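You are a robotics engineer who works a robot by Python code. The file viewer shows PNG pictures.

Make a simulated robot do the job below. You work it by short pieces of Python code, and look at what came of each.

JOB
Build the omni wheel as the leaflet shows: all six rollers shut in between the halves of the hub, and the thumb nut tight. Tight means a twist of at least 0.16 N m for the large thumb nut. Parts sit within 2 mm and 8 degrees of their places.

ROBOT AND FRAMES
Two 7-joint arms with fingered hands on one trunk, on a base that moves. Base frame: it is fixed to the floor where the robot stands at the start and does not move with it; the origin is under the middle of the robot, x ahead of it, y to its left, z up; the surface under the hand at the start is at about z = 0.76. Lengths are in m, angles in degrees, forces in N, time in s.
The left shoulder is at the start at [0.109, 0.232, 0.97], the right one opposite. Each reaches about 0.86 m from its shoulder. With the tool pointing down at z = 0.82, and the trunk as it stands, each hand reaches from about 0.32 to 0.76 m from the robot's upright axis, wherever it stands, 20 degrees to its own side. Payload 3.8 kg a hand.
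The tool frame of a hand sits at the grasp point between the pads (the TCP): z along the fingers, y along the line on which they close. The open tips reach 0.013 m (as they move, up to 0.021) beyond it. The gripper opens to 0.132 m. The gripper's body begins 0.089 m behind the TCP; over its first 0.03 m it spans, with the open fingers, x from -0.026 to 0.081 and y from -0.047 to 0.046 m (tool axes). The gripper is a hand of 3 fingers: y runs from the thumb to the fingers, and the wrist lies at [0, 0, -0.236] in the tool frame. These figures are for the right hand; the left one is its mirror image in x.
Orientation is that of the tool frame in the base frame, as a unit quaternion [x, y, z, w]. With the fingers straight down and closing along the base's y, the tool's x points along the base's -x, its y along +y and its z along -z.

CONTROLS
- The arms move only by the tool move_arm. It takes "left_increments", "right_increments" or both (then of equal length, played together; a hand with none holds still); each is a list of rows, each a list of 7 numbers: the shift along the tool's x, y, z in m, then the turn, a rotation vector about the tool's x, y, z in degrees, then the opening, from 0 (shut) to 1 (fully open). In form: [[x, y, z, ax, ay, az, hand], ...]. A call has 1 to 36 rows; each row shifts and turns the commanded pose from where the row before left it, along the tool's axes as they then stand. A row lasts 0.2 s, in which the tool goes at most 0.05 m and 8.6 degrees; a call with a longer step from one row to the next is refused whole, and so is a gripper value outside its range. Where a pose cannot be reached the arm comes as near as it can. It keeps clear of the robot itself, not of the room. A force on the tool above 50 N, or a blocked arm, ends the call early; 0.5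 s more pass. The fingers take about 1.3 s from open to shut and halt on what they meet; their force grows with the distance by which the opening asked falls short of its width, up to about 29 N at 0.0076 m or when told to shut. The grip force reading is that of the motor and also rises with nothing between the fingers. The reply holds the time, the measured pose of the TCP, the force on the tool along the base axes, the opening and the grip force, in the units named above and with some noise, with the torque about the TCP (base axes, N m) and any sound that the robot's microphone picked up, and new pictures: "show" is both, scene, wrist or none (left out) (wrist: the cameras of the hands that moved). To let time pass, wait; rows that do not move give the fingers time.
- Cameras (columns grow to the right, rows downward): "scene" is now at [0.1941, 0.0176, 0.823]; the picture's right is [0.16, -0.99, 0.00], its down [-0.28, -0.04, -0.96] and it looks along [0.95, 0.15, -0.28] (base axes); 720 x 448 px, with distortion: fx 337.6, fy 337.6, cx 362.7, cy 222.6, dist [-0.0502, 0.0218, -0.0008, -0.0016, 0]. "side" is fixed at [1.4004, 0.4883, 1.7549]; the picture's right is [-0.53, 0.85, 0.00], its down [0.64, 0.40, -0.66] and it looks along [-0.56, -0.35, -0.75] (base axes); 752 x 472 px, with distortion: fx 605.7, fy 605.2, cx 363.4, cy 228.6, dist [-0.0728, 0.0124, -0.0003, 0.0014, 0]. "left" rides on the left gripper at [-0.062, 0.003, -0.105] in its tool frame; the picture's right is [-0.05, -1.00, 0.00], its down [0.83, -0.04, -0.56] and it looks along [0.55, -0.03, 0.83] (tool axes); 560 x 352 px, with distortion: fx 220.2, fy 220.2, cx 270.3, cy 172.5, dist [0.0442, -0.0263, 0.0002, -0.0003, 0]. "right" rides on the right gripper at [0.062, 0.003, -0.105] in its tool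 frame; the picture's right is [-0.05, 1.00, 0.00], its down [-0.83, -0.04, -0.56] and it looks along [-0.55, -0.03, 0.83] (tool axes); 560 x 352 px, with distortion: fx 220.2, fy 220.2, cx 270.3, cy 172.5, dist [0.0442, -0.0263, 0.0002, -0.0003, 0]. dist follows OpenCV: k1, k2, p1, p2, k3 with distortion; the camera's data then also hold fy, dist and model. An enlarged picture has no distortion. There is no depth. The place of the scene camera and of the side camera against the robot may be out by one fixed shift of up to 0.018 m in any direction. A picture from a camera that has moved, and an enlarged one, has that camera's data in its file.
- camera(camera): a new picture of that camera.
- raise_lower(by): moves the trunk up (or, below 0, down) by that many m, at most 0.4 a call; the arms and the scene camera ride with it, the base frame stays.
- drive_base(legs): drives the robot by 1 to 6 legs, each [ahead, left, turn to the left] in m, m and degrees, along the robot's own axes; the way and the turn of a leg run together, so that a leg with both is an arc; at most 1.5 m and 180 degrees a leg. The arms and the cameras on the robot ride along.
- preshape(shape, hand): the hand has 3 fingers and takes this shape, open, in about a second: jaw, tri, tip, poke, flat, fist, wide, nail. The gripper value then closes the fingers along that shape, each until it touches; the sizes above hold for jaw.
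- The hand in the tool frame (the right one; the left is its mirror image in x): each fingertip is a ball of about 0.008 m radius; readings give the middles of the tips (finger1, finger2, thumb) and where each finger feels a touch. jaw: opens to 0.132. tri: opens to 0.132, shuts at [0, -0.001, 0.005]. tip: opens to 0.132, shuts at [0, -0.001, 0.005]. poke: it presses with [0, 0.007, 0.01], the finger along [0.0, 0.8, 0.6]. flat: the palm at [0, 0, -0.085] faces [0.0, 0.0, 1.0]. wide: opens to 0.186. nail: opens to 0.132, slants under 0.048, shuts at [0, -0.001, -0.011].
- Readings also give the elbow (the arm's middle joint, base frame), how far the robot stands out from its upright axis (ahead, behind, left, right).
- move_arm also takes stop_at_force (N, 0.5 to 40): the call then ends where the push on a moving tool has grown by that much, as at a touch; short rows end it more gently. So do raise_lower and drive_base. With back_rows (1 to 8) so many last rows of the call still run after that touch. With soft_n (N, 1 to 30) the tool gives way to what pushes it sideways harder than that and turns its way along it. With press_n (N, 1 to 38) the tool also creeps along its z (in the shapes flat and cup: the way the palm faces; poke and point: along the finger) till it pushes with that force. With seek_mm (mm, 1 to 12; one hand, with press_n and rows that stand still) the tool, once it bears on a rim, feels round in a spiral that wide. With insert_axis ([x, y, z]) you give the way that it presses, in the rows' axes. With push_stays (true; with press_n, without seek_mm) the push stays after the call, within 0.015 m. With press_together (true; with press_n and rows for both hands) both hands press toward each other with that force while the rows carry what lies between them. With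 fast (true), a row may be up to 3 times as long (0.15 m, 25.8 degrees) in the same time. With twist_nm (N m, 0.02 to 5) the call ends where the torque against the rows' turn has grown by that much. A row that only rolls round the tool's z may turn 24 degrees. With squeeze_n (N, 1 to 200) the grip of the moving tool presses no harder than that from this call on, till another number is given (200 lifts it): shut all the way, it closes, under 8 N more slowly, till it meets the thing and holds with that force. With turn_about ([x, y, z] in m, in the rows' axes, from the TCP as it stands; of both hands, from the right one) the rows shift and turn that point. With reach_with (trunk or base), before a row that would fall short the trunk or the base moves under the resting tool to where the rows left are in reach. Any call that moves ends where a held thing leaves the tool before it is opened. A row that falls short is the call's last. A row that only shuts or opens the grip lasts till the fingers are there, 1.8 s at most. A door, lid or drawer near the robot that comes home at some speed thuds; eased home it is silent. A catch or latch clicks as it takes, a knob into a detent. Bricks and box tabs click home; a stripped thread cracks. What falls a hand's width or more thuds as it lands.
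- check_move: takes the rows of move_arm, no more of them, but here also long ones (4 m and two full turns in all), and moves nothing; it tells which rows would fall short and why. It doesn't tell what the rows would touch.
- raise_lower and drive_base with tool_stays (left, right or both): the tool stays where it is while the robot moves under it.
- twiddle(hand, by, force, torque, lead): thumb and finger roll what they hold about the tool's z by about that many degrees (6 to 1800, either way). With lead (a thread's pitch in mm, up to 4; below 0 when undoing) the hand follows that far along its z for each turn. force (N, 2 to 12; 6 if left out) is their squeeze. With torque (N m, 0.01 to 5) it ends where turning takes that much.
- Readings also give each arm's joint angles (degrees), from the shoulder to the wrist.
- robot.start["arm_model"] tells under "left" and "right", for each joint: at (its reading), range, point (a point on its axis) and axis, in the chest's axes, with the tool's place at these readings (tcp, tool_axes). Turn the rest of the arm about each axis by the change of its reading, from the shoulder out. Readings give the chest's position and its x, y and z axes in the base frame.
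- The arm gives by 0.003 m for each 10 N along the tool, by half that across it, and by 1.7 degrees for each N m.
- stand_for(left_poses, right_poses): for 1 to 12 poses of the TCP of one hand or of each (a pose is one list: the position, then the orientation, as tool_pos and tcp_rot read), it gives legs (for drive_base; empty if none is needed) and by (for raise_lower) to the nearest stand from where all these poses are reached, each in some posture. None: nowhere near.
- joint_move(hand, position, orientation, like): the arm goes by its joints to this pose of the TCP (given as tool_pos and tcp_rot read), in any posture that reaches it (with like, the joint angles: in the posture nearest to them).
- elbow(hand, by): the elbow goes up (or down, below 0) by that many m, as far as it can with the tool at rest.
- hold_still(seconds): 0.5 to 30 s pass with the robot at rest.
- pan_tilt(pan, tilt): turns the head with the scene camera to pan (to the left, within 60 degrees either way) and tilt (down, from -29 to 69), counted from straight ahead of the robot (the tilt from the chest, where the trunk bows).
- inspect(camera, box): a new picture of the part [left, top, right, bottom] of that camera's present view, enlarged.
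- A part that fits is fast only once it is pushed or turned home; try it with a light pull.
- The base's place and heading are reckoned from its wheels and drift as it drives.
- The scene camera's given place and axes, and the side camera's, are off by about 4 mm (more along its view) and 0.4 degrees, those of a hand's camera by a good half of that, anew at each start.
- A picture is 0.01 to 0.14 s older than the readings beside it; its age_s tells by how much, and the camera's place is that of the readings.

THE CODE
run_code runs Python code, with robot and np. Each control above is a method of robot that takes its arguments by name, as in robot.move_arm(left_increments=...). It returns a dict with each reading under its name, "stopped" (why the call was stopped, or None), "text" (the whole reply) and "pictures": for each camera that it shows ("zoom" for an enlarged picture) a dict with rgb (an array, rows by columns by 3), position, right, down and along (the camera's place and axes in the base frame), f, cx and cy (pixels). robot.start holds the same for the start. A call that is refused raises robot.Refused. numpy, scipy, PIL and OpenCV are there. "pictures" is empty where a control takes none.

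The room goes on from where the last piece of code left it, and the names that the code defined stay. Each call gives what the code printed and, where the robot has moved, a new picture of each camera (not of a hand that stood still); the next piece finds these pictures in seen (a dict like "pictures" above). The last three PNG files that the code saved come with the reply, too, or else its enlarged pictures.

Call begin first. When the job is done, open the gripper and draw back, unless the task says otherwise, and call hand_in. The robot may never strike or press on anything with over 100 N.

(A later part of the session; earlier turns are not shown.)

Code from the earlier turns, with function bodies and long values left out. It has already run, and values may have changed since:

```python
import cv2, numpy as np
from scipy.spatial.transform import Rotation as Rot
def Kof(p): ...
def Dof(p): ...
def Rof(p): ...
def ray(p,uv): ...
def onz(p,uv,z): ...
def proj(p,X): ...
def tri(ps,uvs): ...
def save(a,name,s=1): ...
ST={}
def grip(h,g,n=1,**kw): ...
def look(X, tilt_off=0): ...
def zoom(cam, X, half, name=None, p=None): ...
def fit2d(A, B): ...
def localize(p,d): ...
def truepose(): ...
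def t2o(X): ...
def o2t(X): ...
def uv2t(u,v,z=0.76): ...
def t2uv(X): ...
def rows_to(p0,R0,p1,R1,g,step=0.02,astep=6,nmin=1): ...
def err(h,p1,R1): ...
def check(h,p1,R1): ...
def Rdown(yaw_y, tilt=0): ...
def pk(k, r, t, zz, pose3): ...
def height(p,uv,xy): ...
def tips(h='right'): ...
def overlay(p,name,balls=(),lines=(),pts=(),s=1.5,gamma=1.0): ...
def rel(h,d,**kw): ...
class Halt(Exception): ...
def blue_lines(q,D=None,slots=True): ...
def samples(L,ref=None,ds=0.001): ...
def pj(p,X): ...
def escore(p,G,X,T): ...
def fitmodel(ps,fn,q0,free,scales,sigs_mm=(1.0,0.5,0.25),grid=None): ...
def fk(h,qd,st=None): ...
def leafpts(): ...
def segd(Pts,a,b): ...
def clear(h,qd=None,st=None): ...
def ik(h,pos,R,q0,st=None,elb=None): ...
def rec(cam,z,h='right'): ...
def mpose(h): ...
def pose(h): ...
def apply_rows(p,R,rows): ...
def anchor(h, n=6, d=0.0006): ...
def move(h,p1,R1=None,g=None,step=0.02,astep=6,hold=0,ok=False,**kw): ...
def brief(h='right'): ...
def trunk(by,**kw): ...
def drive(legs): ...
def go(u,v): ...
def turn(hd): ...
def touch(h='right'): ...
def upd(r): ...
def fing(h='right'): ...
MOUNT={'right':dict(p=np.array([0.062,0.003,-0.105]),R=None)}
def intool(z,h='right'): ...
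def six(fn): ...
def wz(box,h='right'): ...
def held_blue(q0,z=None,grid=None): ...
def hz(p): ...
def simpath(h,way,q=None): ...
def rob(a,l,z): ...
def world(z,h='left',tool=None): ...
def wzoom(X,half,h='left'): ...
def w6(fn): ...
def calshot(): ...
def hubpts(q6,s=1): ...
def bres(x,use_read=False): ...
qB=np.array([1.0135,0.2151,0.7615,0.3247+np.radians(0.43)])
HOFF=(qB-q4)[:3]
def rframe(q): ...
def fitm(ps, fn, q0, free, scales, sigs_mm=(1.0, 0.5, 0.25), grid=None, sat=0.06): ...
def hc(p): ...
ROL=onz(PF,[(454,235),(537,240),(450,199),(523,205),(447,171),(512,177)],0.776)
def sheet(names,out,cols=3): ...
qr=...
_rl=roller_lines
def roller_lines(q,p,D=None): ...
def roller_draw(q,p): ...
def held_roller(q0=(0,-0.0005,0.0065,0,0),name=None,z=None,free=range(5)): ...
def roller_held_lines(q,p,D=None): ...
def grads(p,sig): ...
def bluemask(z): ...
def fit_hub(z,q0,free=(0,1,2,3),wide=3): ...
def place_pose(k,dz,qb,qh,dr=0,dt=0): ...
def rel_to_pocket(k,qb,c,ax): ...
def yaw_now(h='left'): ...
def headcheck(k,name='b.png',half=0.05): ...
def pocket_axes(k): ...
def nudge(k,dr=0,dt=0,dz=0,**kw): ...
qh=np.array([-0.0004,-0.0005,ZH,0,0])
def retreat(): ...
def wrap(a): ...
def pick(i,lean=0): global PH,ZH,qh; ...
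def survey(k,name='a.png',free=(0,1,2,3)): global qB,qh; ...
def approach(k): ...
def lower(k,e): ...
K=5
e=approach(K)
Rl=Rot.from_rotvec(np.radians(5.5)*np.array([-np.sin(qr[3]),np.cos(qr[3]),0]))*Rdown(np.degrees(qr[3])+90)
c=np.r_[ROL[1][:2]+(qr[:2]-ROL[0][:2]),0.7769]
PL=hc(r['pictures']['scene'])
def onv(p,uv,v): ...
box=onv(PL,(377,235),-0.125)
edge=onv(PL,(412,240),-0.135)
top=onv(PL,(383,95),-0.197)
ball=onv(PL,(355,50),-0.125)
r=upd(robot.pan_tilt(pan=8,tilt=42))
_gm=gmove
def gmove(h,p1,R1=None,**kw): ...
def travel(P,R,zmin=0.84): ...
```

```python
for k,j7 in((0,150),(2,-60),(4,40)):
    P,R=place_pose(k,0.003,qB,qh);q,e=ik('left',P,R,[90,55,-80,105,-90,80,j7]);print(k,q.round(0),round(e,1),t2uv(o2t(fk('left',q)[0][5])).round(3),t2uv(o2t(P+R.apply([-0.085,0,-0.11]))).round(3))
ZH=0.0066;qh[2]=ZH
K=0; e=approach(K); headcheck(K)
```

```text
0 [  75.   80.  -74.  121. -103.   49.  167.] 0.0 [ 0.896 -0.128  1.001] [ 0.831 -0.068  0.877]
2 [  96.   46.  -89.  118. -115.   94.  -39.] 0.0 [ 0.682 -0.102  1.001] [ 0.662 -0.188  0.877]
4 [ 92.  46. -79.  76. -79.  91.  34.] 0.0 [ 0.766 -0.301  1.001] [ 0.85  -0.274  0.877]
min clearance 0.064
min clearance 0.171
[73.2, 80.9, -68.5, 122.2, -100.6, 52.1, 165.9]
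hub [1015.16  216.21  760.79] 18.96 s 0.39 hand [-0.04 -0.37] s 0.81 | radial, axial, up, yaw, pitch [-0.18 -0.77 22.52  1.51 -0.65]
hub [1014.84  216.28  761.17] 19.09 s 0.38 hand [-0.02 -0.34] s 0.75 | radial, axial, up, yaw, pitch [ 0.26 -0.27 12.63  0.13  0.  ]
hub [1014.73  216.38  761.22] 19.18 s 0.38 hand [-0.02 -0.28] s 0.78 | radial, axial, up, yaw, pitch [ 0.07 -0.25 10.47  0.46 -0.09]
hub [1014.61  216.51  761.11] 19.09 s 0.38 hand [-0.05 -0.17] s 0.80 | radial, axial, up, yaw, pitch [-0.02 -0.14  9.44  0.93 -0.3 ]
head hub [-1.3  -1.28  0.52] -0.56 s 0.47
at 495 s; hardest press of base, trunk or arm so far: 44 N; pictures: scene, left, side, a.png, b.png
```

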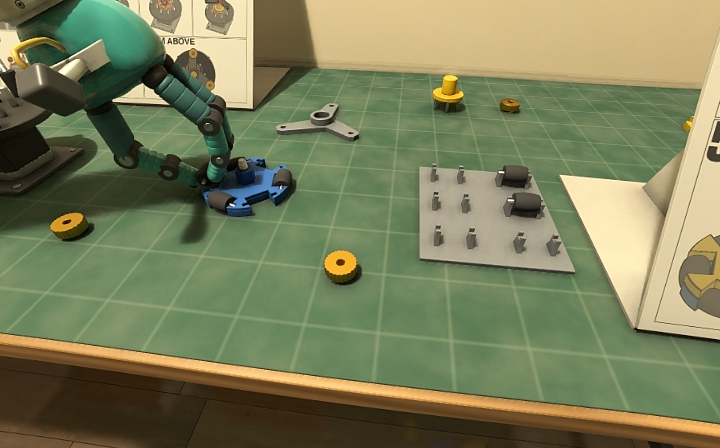

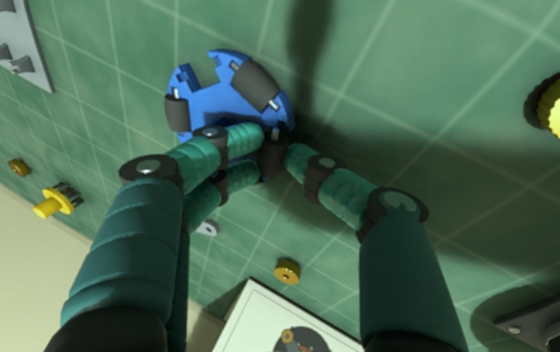

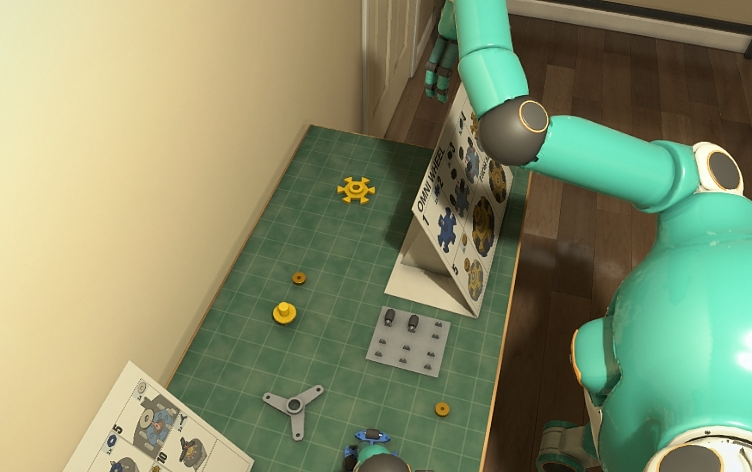

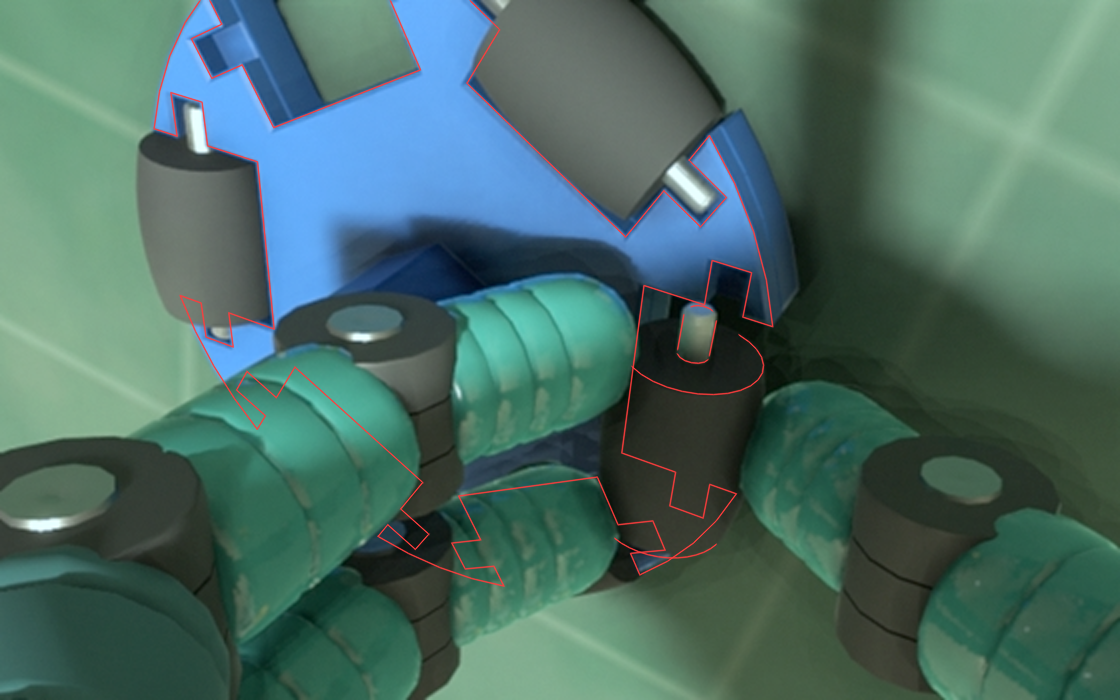

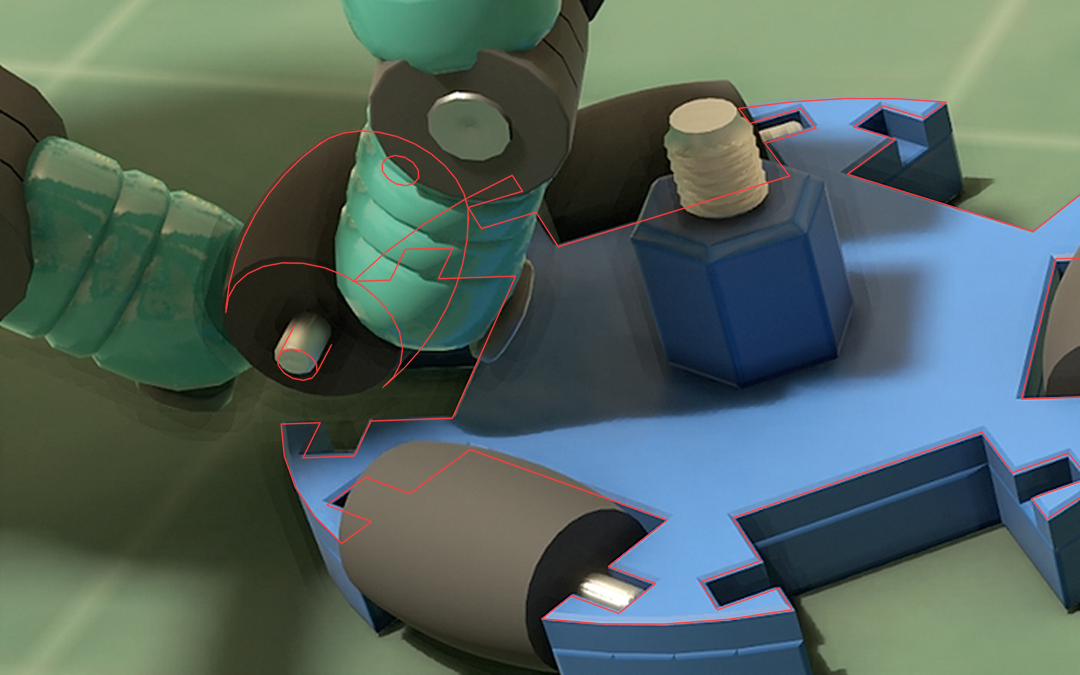

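```python
def lower(k,e,zr=3.4):
    for dz in (6.8,4.8,zr,zr,zr):
        if e[2]<zr+0.4 and -0.8<e[0]<0.5 and abs(e[1])<0.9: break
        r=nudge(k,-0.7*(e[0]+0.1),-0.5*e[1],min(0,dz-e[2]),step=0.0005,stop_at_force=2,ok=True,hold=1)
        e=survey(k)
        if r['stopped']: brief('left'); raise Halt('touch')
    if not(e[2]<zr+0.6 and -0.9<e[0]<0.7): raise Halt('not centred')
    grip('left',0.155,2)
    z=wzoom(pk(k,0.03,0,0.0105,qB),0.04); save(z['rgb'],'a.png',1.5)
    zoom('scene',pk(k,0.025,0,0.012,qB)-HOFF,0.04,'b.png')
lower(K,e)
```

```text
hub [1014.5   216.45  760.55] 19.16 s 0.38 hand [-0.01 -0.43] s 0.81 | radial, axial, up, yaw, pitch [ 0.28 -0.12  7.28 -0.1   0.12]
pose differs from command by 4.1 mm [-2.6576 -2.9548  0.9669]
hub [1015.    216.74  761.25] 19.10 s 0.38 hand [ 0.02 -0.12] s 0.84 | radial, axial, up, yaw, pitch [-0.84 -0.17  4.21 -0.5   0.25]
hub [1014.63  216.68  760.51] 19.16 s 0.38 hand [-0.    0.01] s 0.86 | radial, axial, up, yaw, pitch [-0.07 -0.18  4.19  0.09  0.04]
hub [1014.51  216.74  760.74] 19.16 s 0.38 hand [-0.04  0.19] s 0.80 | radial, axial, up, yaw, pitch [-0.17 -0.15  3.23  1.2  -0.38]
at 501 s; hardest press of base, trunk or arm so far: 44 N; pictures: scene, left, side, a.png, b.png
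```

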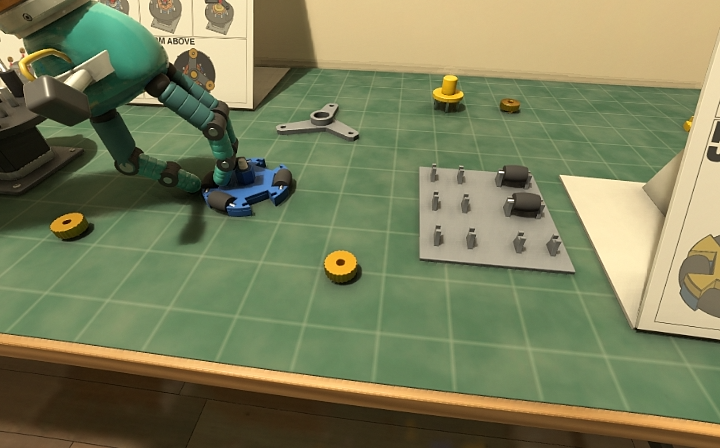

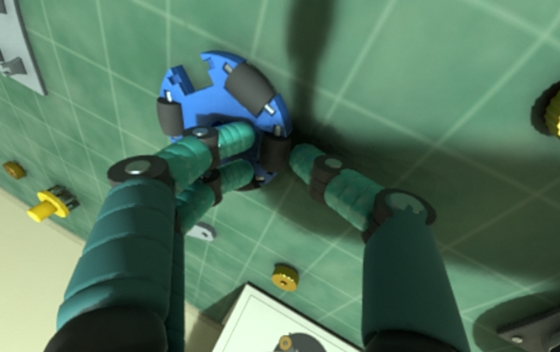

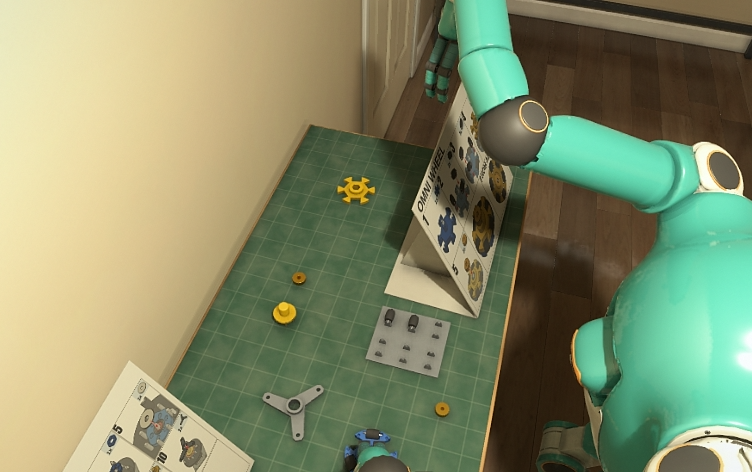

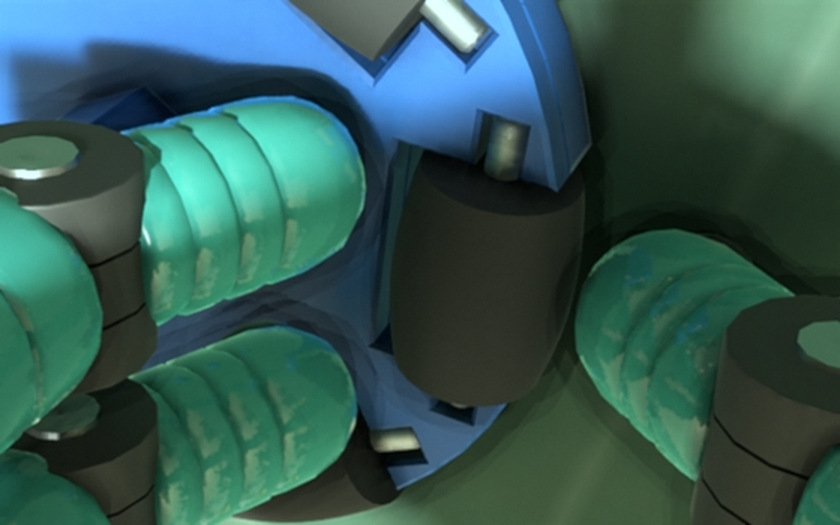

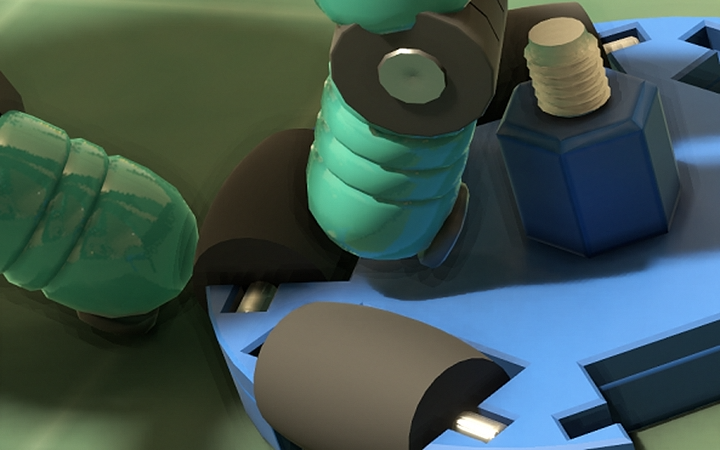

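```python
retreat(); ZH=0.0068; pick(3,5.0); ZH=0.0065; qh[2]=ZH
K=2; e=approach(K); headcheck(K)
```

```text
min clearance 0.109
min clearance 0.022
min clearance 0.022
roller on tray [-1.29 -0.81  0.  ] s 0.60
at grip height [ 1.85 -1.36  0.  ] s 0.45
  w 0.0128 g 5.8 tips [[-11.3, 14.1, 5.1], [12.2, 15.3, 5.3], [0.1, -15.2, 4.4]] touch [[-0.0097, 0.0081, 0.0053], [0.0111, 0.0091, 0.0069], [0.0001, -0.0079, 0.0049]]
roller in hand [1.9  0.11 6.8 ] [ 0.5 -5.2] s 0.80
roller in hand [1.15 0.25 5.42] [ 0.8 -5.8] s 0.83
  w 0.0127 g 5.6 tips [[-11.3, 14.1, 5.1], [12.2, 15.3, 5.3], [0.1, -15.2, 4.4]] touch [[-0.0085, 0.0077, 0.0047], [0.0097, 0.0092, 0.0074], [-0.0004, -0.0092, 0.0049]]
min clearance 0.066
min clearance 0.131
min clearance 0.174
[103.6, 46.9, -95.4, 119.1, -110.2, 88.6, -38.2]
hub [1012.6   216.33  761.43] 18.87 s 0.34 hand [1.73 0.23] s 0.81 | radial, axial, up, yaw, pitch [-1.29 -1.22 21.34  0.69 -0.38]
hub [1012.27  216.92  762.13] 19.34 s 0.31 hand [1.76 0.07] s 0.81 | radial, axial, up, yaw, pitch [-0.49 -0.09 12.24  0.12  0.14]
hub [1011.69  216.91  762.77] 19.42 s 0.30 hand [ 1.77 -0.15] s 0.83 | radial, axial, up, yaw, pitch [-0.33 -0.45  9.78  0.12  0.16]
hub [1012.06  217.05  762.59] 19.49 s 0.31 hand [ 1.74 -0.08] s 0.82 | radial, axial, up, yaw, pitch [0.07 0.25 9.51 0.5  0.05]
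head hub [-0.22 -0.27  0.59] -1.01 s 0.33
at 535 s; hardest press of base, trunk or arm so far: 44 N; pictures: scene, left, side, a.png, b.png
```

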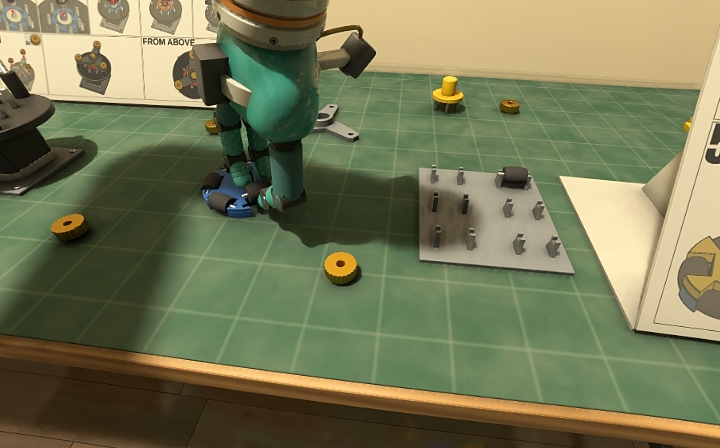

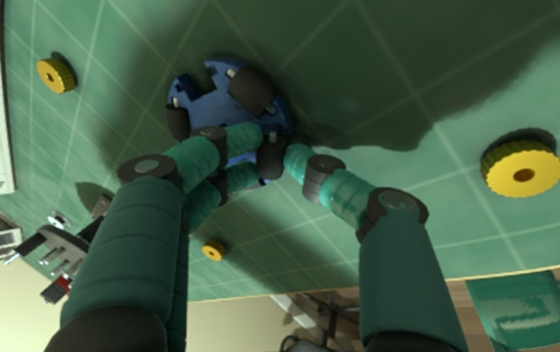

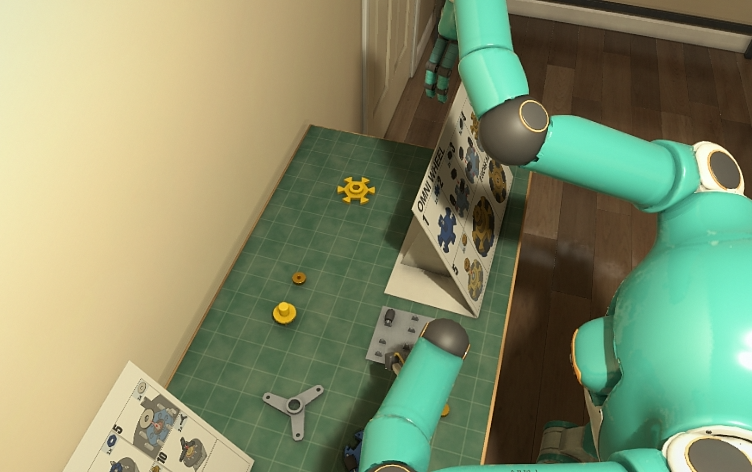

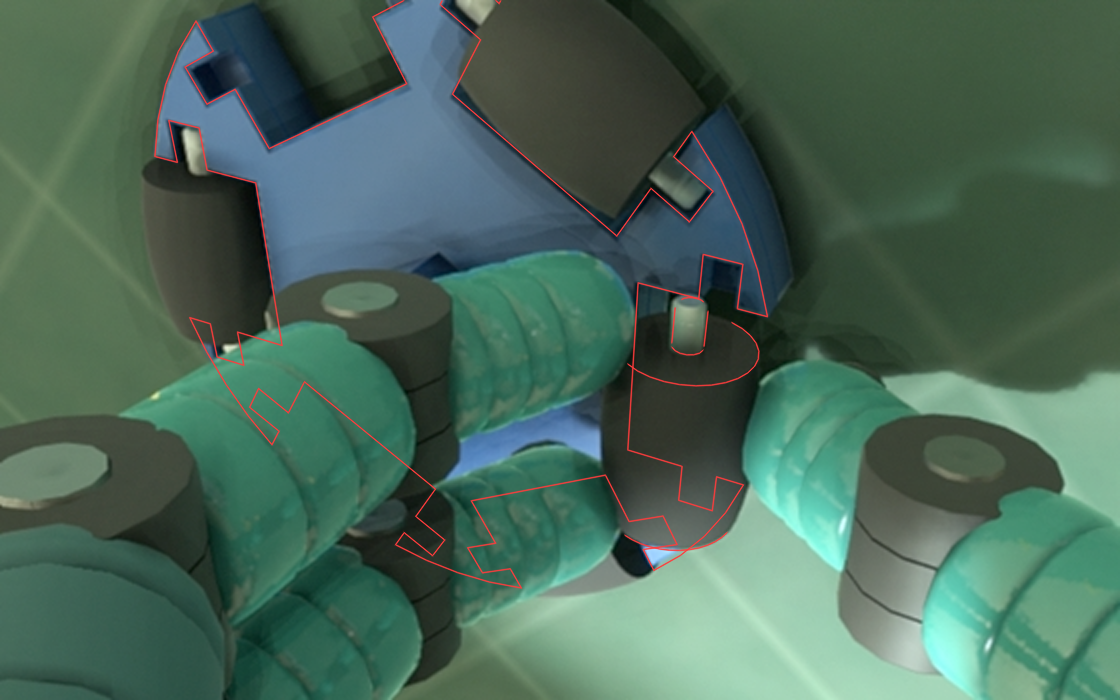

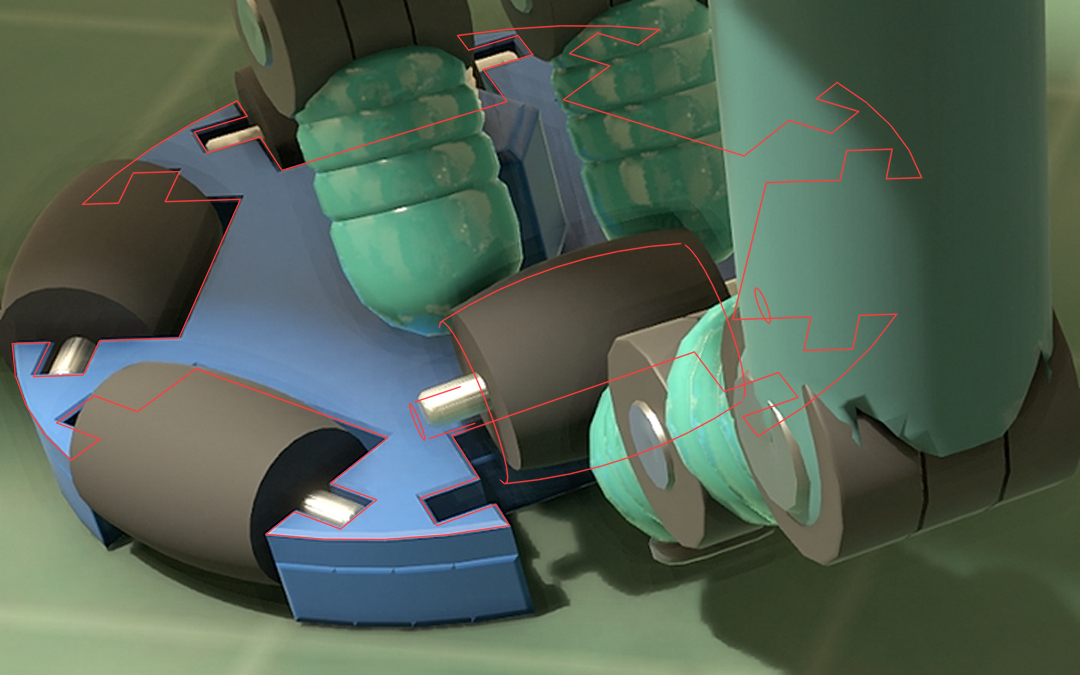

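```python
def headdepth(k,name='b.png',half=0.05):
    # slide the roller along the wrist camera's line of sight till it matches the head picture
    zs=hc(zoom('scene',pk(k,0.018,0,0.012,qB)-HOFF,half))
    q,s=fit_hub(zs,qB,wide=4); p,R=pose('left'); c=p+R.apply(qh[:3]);ax=R.apply(rframe(qh)[:,0])
    d=c-(p+R.apply(MOUNT['left']['p']));d/=np.linalg.norm(d)
    D=Rot.from_euler('z',q[3]-qB[3]); c=D.apply(c-qB[:3])+q[:3];ax=D.apply(ax);dd=D.apply(d)
    qq=lambda t:np.r_[c+dd*t*1e-3,np.arctan2(ax[1],ax[0]),-np.arcsin(ax[2])]
    G=grads(zs,1.3)*0.06/0.03;ts=np.arange(-3,3.01,0.2);ref=_rl(qq(0),zs)
    sc=np.array([escore(zs,G,*samples(_rl(qq(t),zs),ref,0.0005)) for t in ts]);t=ts[sc.argmax()]
    print('slide %.1f mm'%t,'score %.2f (median %.2f)'%(sc.max(),np.median(sc)))
    overlay(zs,name,lines=blue_lines(q)+roller_draw(qq(t),zs),gamma=0.8); return t,d
t,d=headdepth(K)
qB[:3]-=d*t*1e-3; print(qB)
_sv=survey
def survey(k,name='a.png',free=None): return _sv(k,name,free or FREE)
FREE=(0,1,3)
e=survey(K)
nudge(K,-0.8*e[0],-0.9*e[1],min(0,9.3-e[2]),step=0.001,hold=1,stop_at_force=2.5); e=survey(K); t,d=headdepth(K)
```

```text
slide -1.6 mm score 0.49 (median 0.22)
[1.013  0.2175 0.7613 0.3402]
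hub [1013.32  216.9   761.34] 19.01 s 0.29 hand [ 1.74 -0.15] s 0.83 | radial, axial, up, yaw, pitch [ 1.17  1.25 10.73 -0.22  0.14]
hub [1012.13  216.64  761.34] 19.27 s 0.30 hand [ 1.76 -0.  ] s 0.83 | radial, axial, up, yaw, pitch [-0.64 -1.04  9.36  0.45 -0.02]
slide -0.6 mm score 0.48 (median 0.19)
at 536 s; hardest press of base, trunk or arm so far: 44 N; pictures: scene, side, a.png, b.png
```

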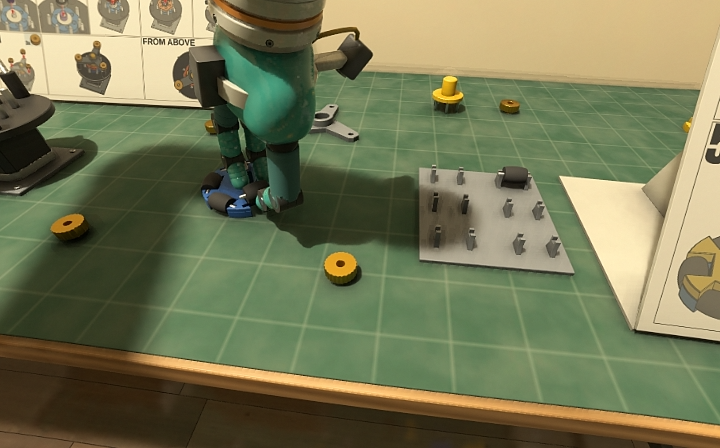

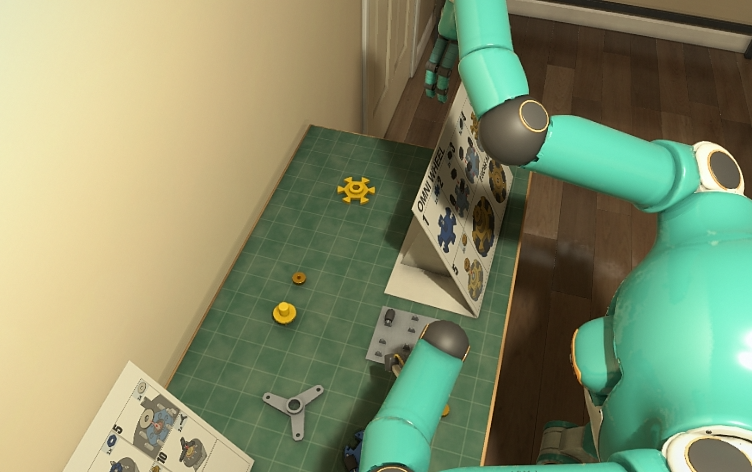

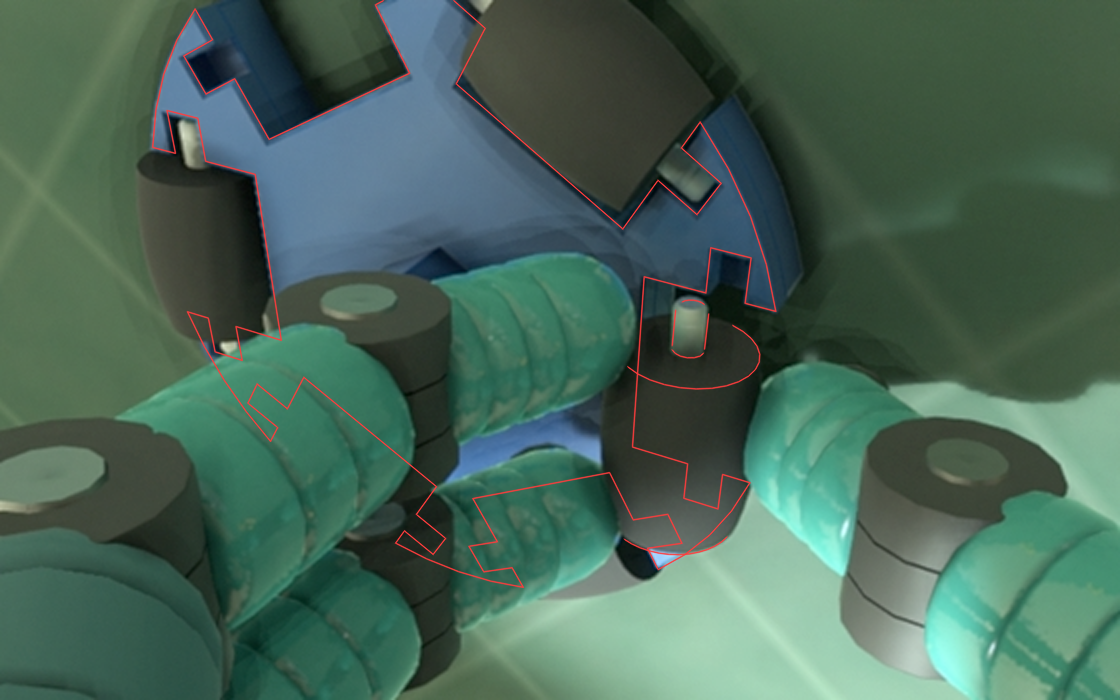

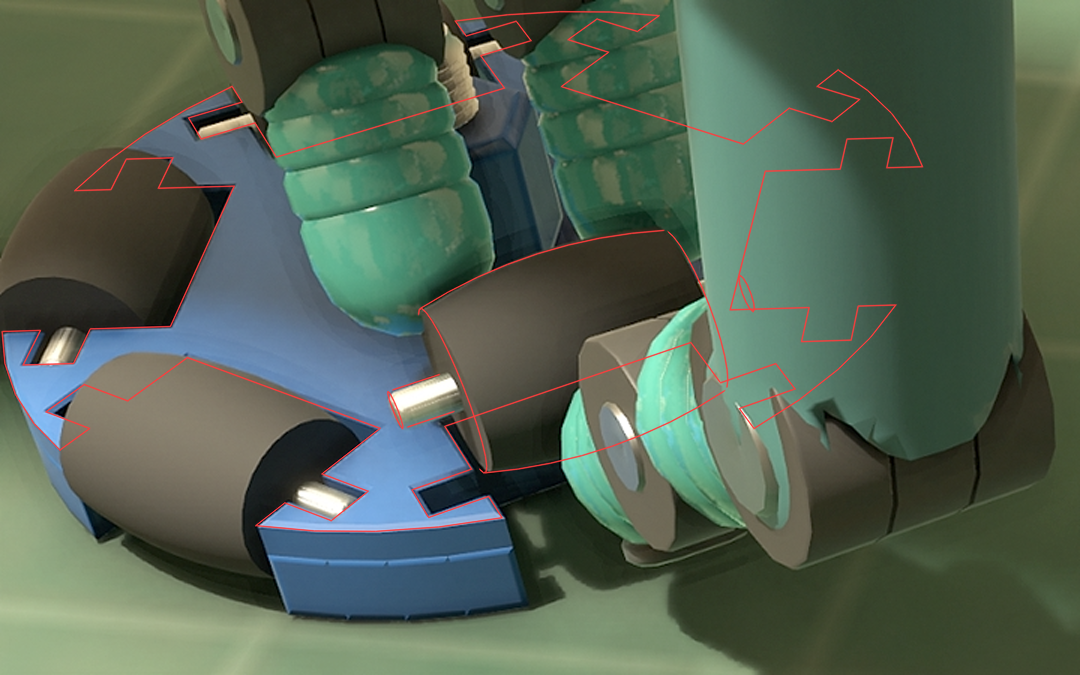

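```python
def fused(k):
    global qB
    e=survey(k); t,d=headdepth(k); er,et=pocket_axes(k)
    e=e.copy(); e[:3]+=np.array([d@er,d@et,d[2]])*t; qB[:3]-=d*t*1e-3; print('   fused',e.round(2)); return e
e=fused(K)
for i in range(4):
    if abs(e[1])<0.35 and abs(e[0])<0.7: break
    nudge(K,-0.5*e[0],-0.5*e[1],-0.3,step=0.001,hold=1,stop_at_force=2.5); e=fused(K)
```

```text
hub [1012.12  216.65  761.34] 19.28 s 0.30 hand [ 1.78 -0.1 ] s 0.83 | radial, axial, up, yaw, pitch [-0.55 -1.06  9.32  0.04  0.14]
slide -1.0 mm score 0.53 (median 0.20)
   fused [-0.29 -0.49 10.1   0.04  0.14]
hub [1013.53  216.31  760.56] 19.16 s 0.28 hand [1.75 0.01] s 0.82 | radial, axial, up, yaw, pitch [ 0.78 -0.05  9.84  0.55 -0.1 ]
slide -0.2 mm score 0.48 (median 0.20)
   fused [ 0.83  0.06  9.99  0.55 -0.1 ]
hub [1014.66  215.97  760.41] 19.05 s 0.26 hand [ 1.77 -0.02] s 0.82 | radial, axial, up, yaw, pitch [1.47 0.45 9.68 0.11 0.03]
slide 0.0 mm score 0.39 (median 0.24)
   fused [1.47 0.45 9.68 0.11 0.03]
hub [1013.76  216.41  760.41] 19.10 s 0.26 hand [ 1.78 -0.27] s 0.82 | radial, axial, up, yaw, pitch [-0.01 -0.07  9.29 -0.84  0.41]
slide -0.4 mm score 0.37 (median 0.22)
   fused [ 0.1   0.16  9.61 -0.84  0.41]
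at 538 s; hardest press of base, trunk or arm so far: 44 N; pictures: scene, side, a.png, b.png
```

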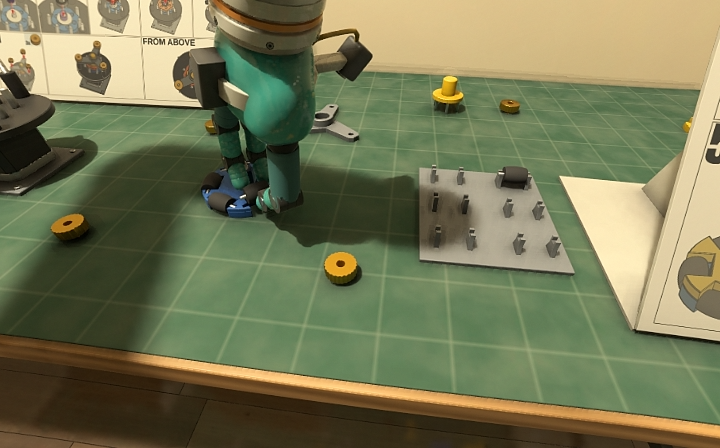

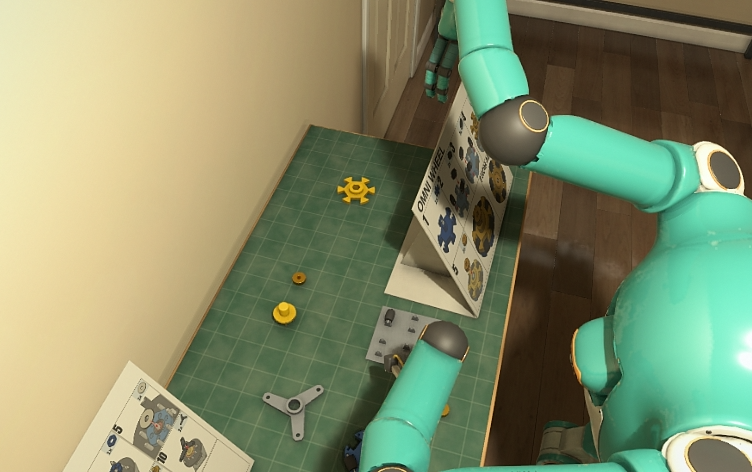

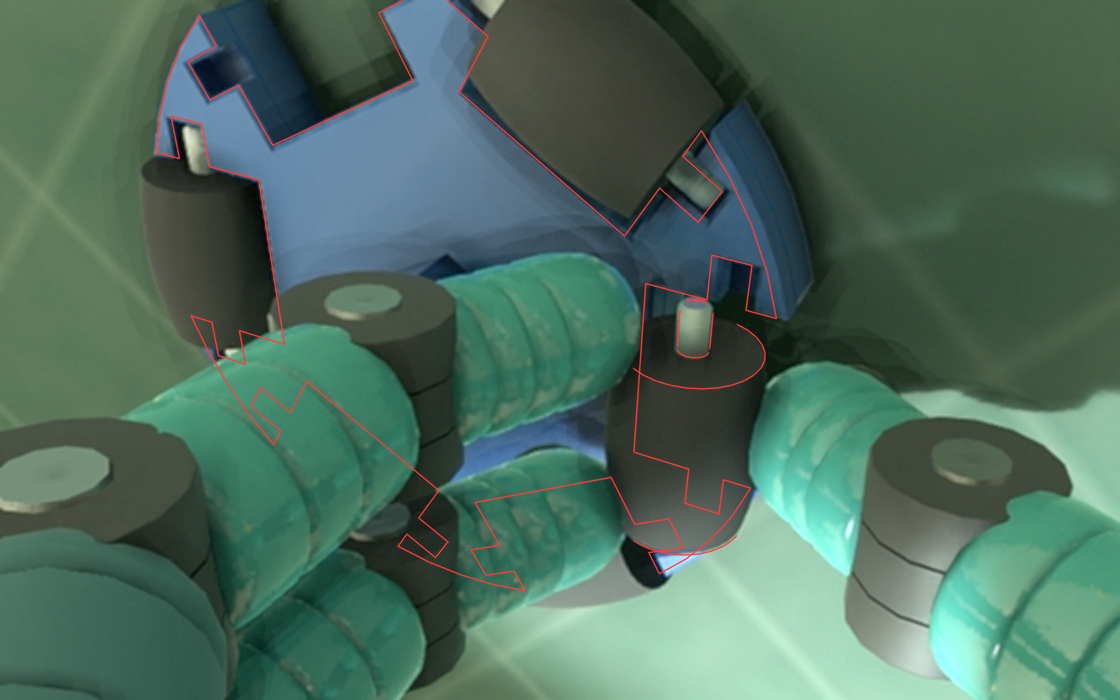

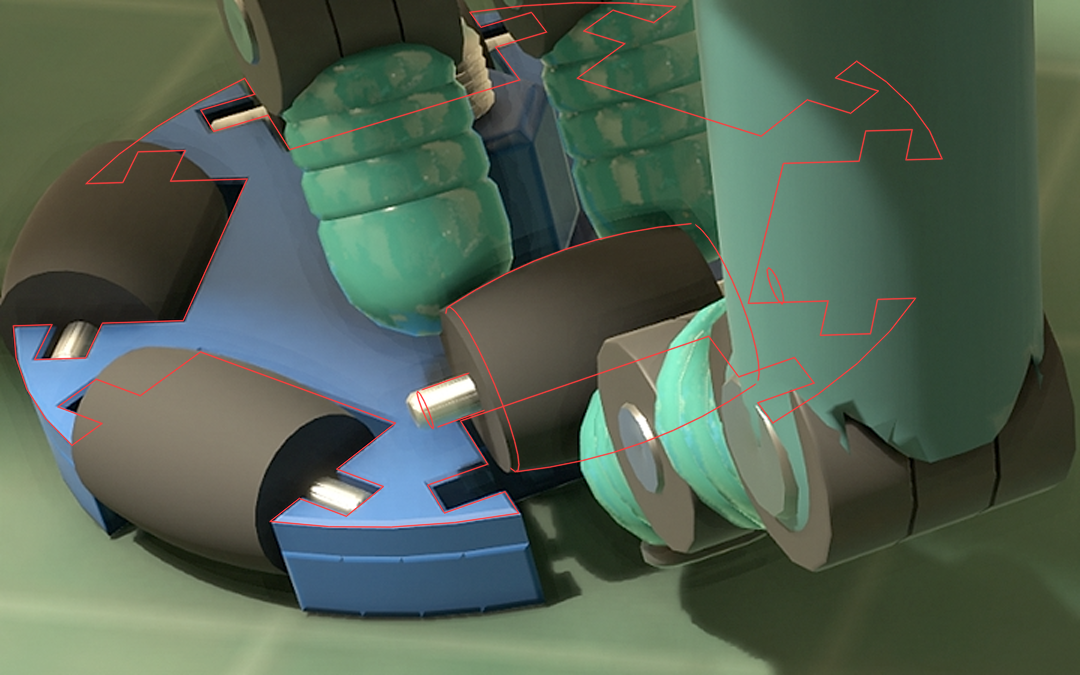

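```python
FREE=(0,1,2,3)
def fused(k):
    global qh,ZH
    e=survey(k); t,d=headdepth(k); er,et=pocket_axes(k)
    e=e.copy(); e[:3]+=np.array([d@er,d@et,d[2]])*t
    qh[:3]+=pose('left')[1].inv().apply(d)*t*1e-3; ZH=qh[2]; print('   fused',e.round(2),'ZH %.2f'%(ZH*1e3)); return e
qB=np.array([1.012,0.217,0.7625,np.radians(19.4)]); ZH=0.0052; qh[:3]=[0.0010,-0.0001,ZH]
e=fused(K); e=fused(K)
```

```text
hub [1011.82  216.73  762.19] 19.42 s 0.31 hand [ 1.17 -0.09] s 0.85 | radial, axial, up, yaw, pitch [-1.42 -0.56  8.74 -0.07  0.24]
slide 0.4 mm score 0.51 (median 0.19)
   fused [-1.52 -0.79  8.43 -0.07  0.24] ZH 5.55
hub [1011.77  216.77  762.22] 19.44 s 0.31 hand [ 1.36 -0.11] s 0.84 | radial, axial, up, yaw, pitch [-1.57 -0.81  8.39 -0.22  0.3 ]
slide 0.0 mm score 0.50 (median 0.20)
   fused [-1.57 -0.81  8.39 -0.22  0.3 ] ZH 5.55
at 538 s; hardest press of base, trunk or arm so far: 44 N; pictures: a.png, b.png
```

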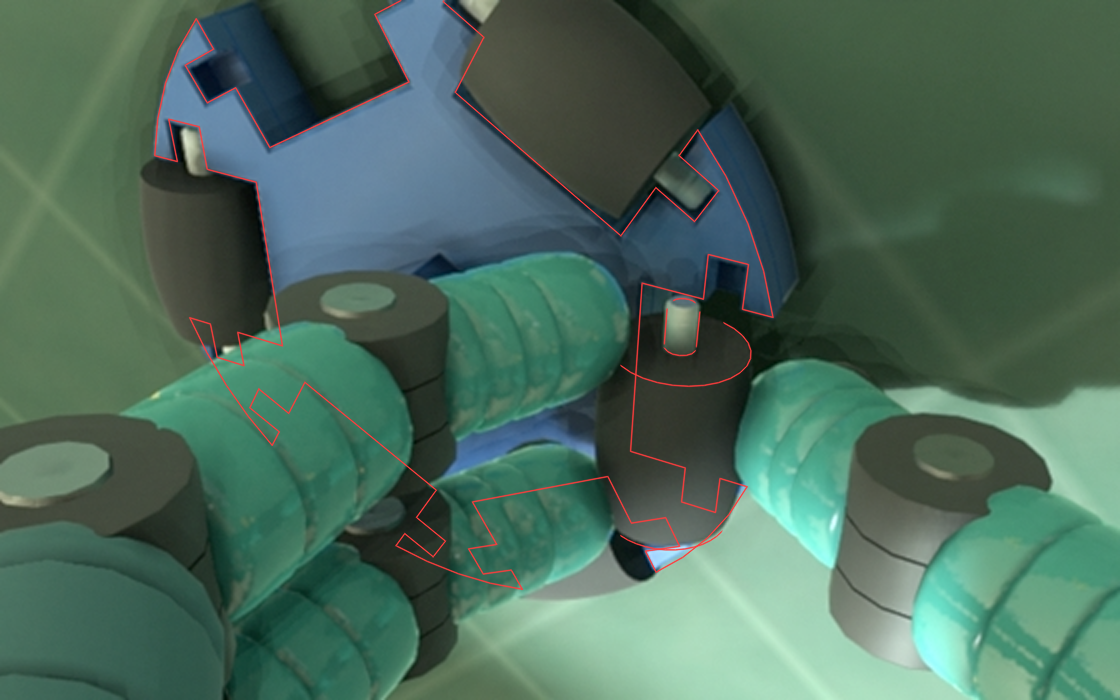

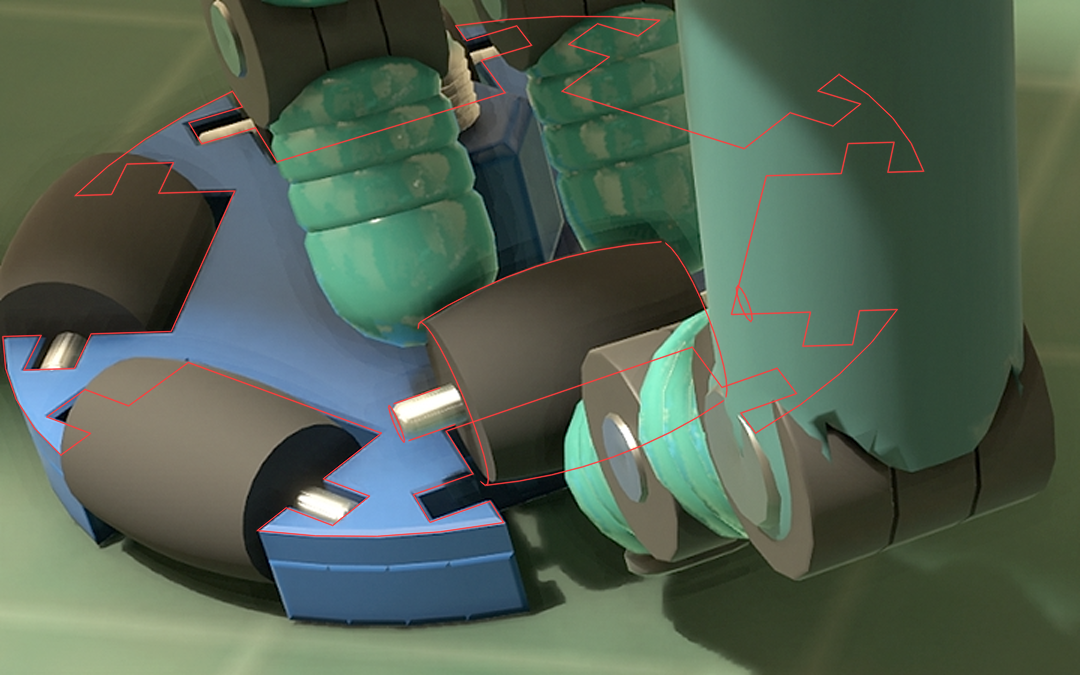

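```python
for i in range(5):
    if abs(e[1])<0.35 and -0.6<e[0]<0.7: break
    nudge(K,-0.6*e[0],-0.6*e[1],max(0,8.5-e[2]),step=0.001,hold=1,stop_at_force=2.5); e=fused(K)
else: raise Halt('no convergence')
lower(K,e,zr=4.2)
```

```text
hub [1011.97  216.19  762.45] 19.36 s 0.31 hand [1.33 0.01] s 0.84 | radial, axial, up, yaw, pitch [-0.22 -0.55  8.31  0.21  0.11]
slide 0.0 mm score 0.53 (median 0.19)
   fused [-0.22 -0.55  8.31  0.21  0.11] ZH 5.55
hub [1011.57  216.07  762.77] 19.33 s 0.31 hand [1.34 0.  ] s 0.84 | radial, axial, up, yaw, pitch [-0.3  -0.56  8.18  0.1   0.14]
slide 0.0 mm score 0.50 (median 0.19)
   fused [-0.3  -0.56  8.18  0.1   0.14] ZH 5.55
hub [1012.84  216.33  761.86] 19.22 s 0.30 hand [1.3  0.02] s 0.83 | radial, axial, up, yaw, pitch [0.66 0.9  9.42 0.22 0.05]
slide -0.2 mm score 0.50 (median 0.20)
   fused [0.71 1.02 9.57 0.22 0.05] ZH 5.37
hub [1012.06  216.37  762.23] 19.48 s 0.31 hand [1.1  0.09] s 0.81 | radial, axial, up, yaw, pitch [-0.41 -0.13  9.21  1.17 -0.22]
slide 0.0 mm score 0.49 (median 0.20)
   fused [-0.41 -0.13  9.21  1.17 -0.22] ZH 5.37
hub [1011.79  216.15  761.68] 19.42 s 0.31 hand [1.26 0.32] s 0.82 | radial, axial, up, yaw, pitch [-0.46 -0.53  7.44  1.54 -0.38]
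hub [1012.84  216.29  762.04] 19.01 s 0.30 hand [1.49 0.04] s 0.70 | radial, axial, up, yaw, pitch [ 0.77  0.56  4.36  1.87 -0.66]
hub [1011.65  216.65  762.41] 19.60 s 0.32 hand [1.25 0.1 ] s 0.76 | radial, axial, up, yaw, pitch [-1.05 -0.34  3.84  1.99 -0.48]
hub [1011.65  216.72  762.53] 19.52 s 0.31 hand [1.15 0.32] s 0.77 | radial, axial, up, yaw, pitch [-0.64  0.02  3.79  2.33 -0.64]
at 546 s; hardest press of base, trunk or arm so far: 44 N; pictures: scene, left, side, a.png, b.png
```

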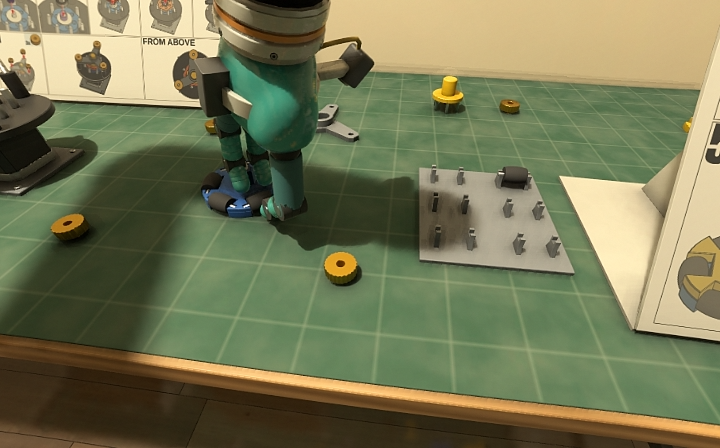

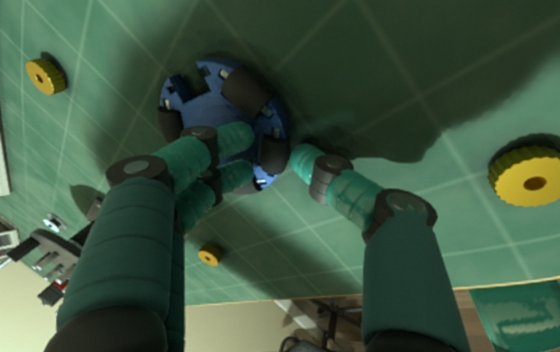

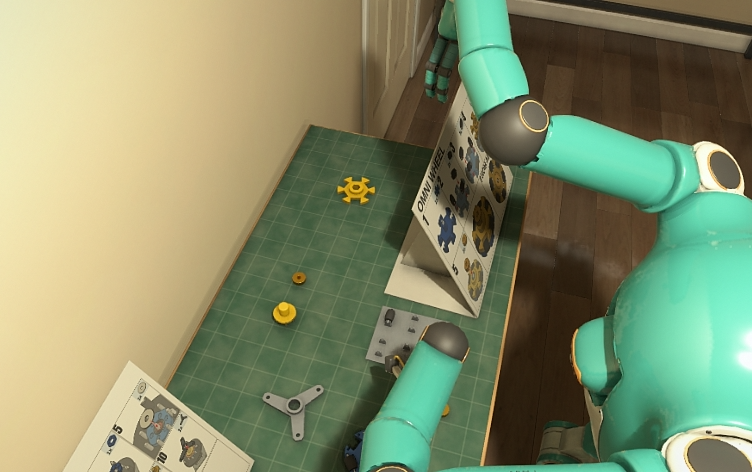

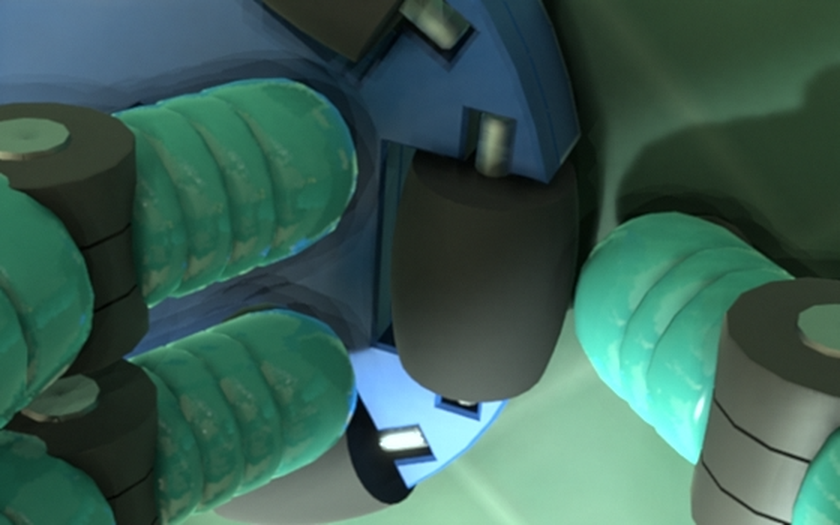

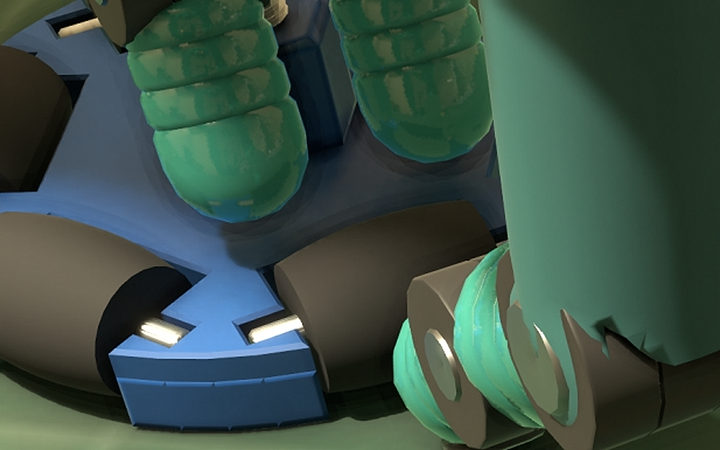

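```python
retreat(); ZH=0.0070; pick(5,5.0); ZH=0.0063; qh[2]=ZH
qB=np.array([1.0130,0.2150,0.7612,np.radians(19.1)])
P,R=place_pose(3,0.05,qB,qh); travel(P,R,0.835)
P,R=place_pose(3,0.026,qB,qh); move('left',P,R,step=0.006,hold=2,stop_at_force=3)
e=fused(3); e=fused(3)
```

```text
min clearance 0.170
min clearance 0.118
min clearance 0.032
min clearance 0.032
roller on tray [-2.37 -2.42  0.  ] s 0.60
at grip height [1.76 0.25 0.  ] s 0.40
Traceback (most recent call last):
  File "code72", line 2, in <module>
    retreat(); ZH=0.0070; pick(5,5.0); ZH=0.0063; qh[2]=ZH
                          ~~~~^^^^^^^
  File "code58", line 25, in pick
    print('at grip height',((q2-q)[:3]*1e3).round(2),'s %.2f'%s); assert s>0.45
                                                                         ^^^^^^
AssertionError
at 563 s; hardest press of base, trunk or arm so far: 44 N; pictures: scene, left, side, 803_zoom.png, 805_zoom.png
```

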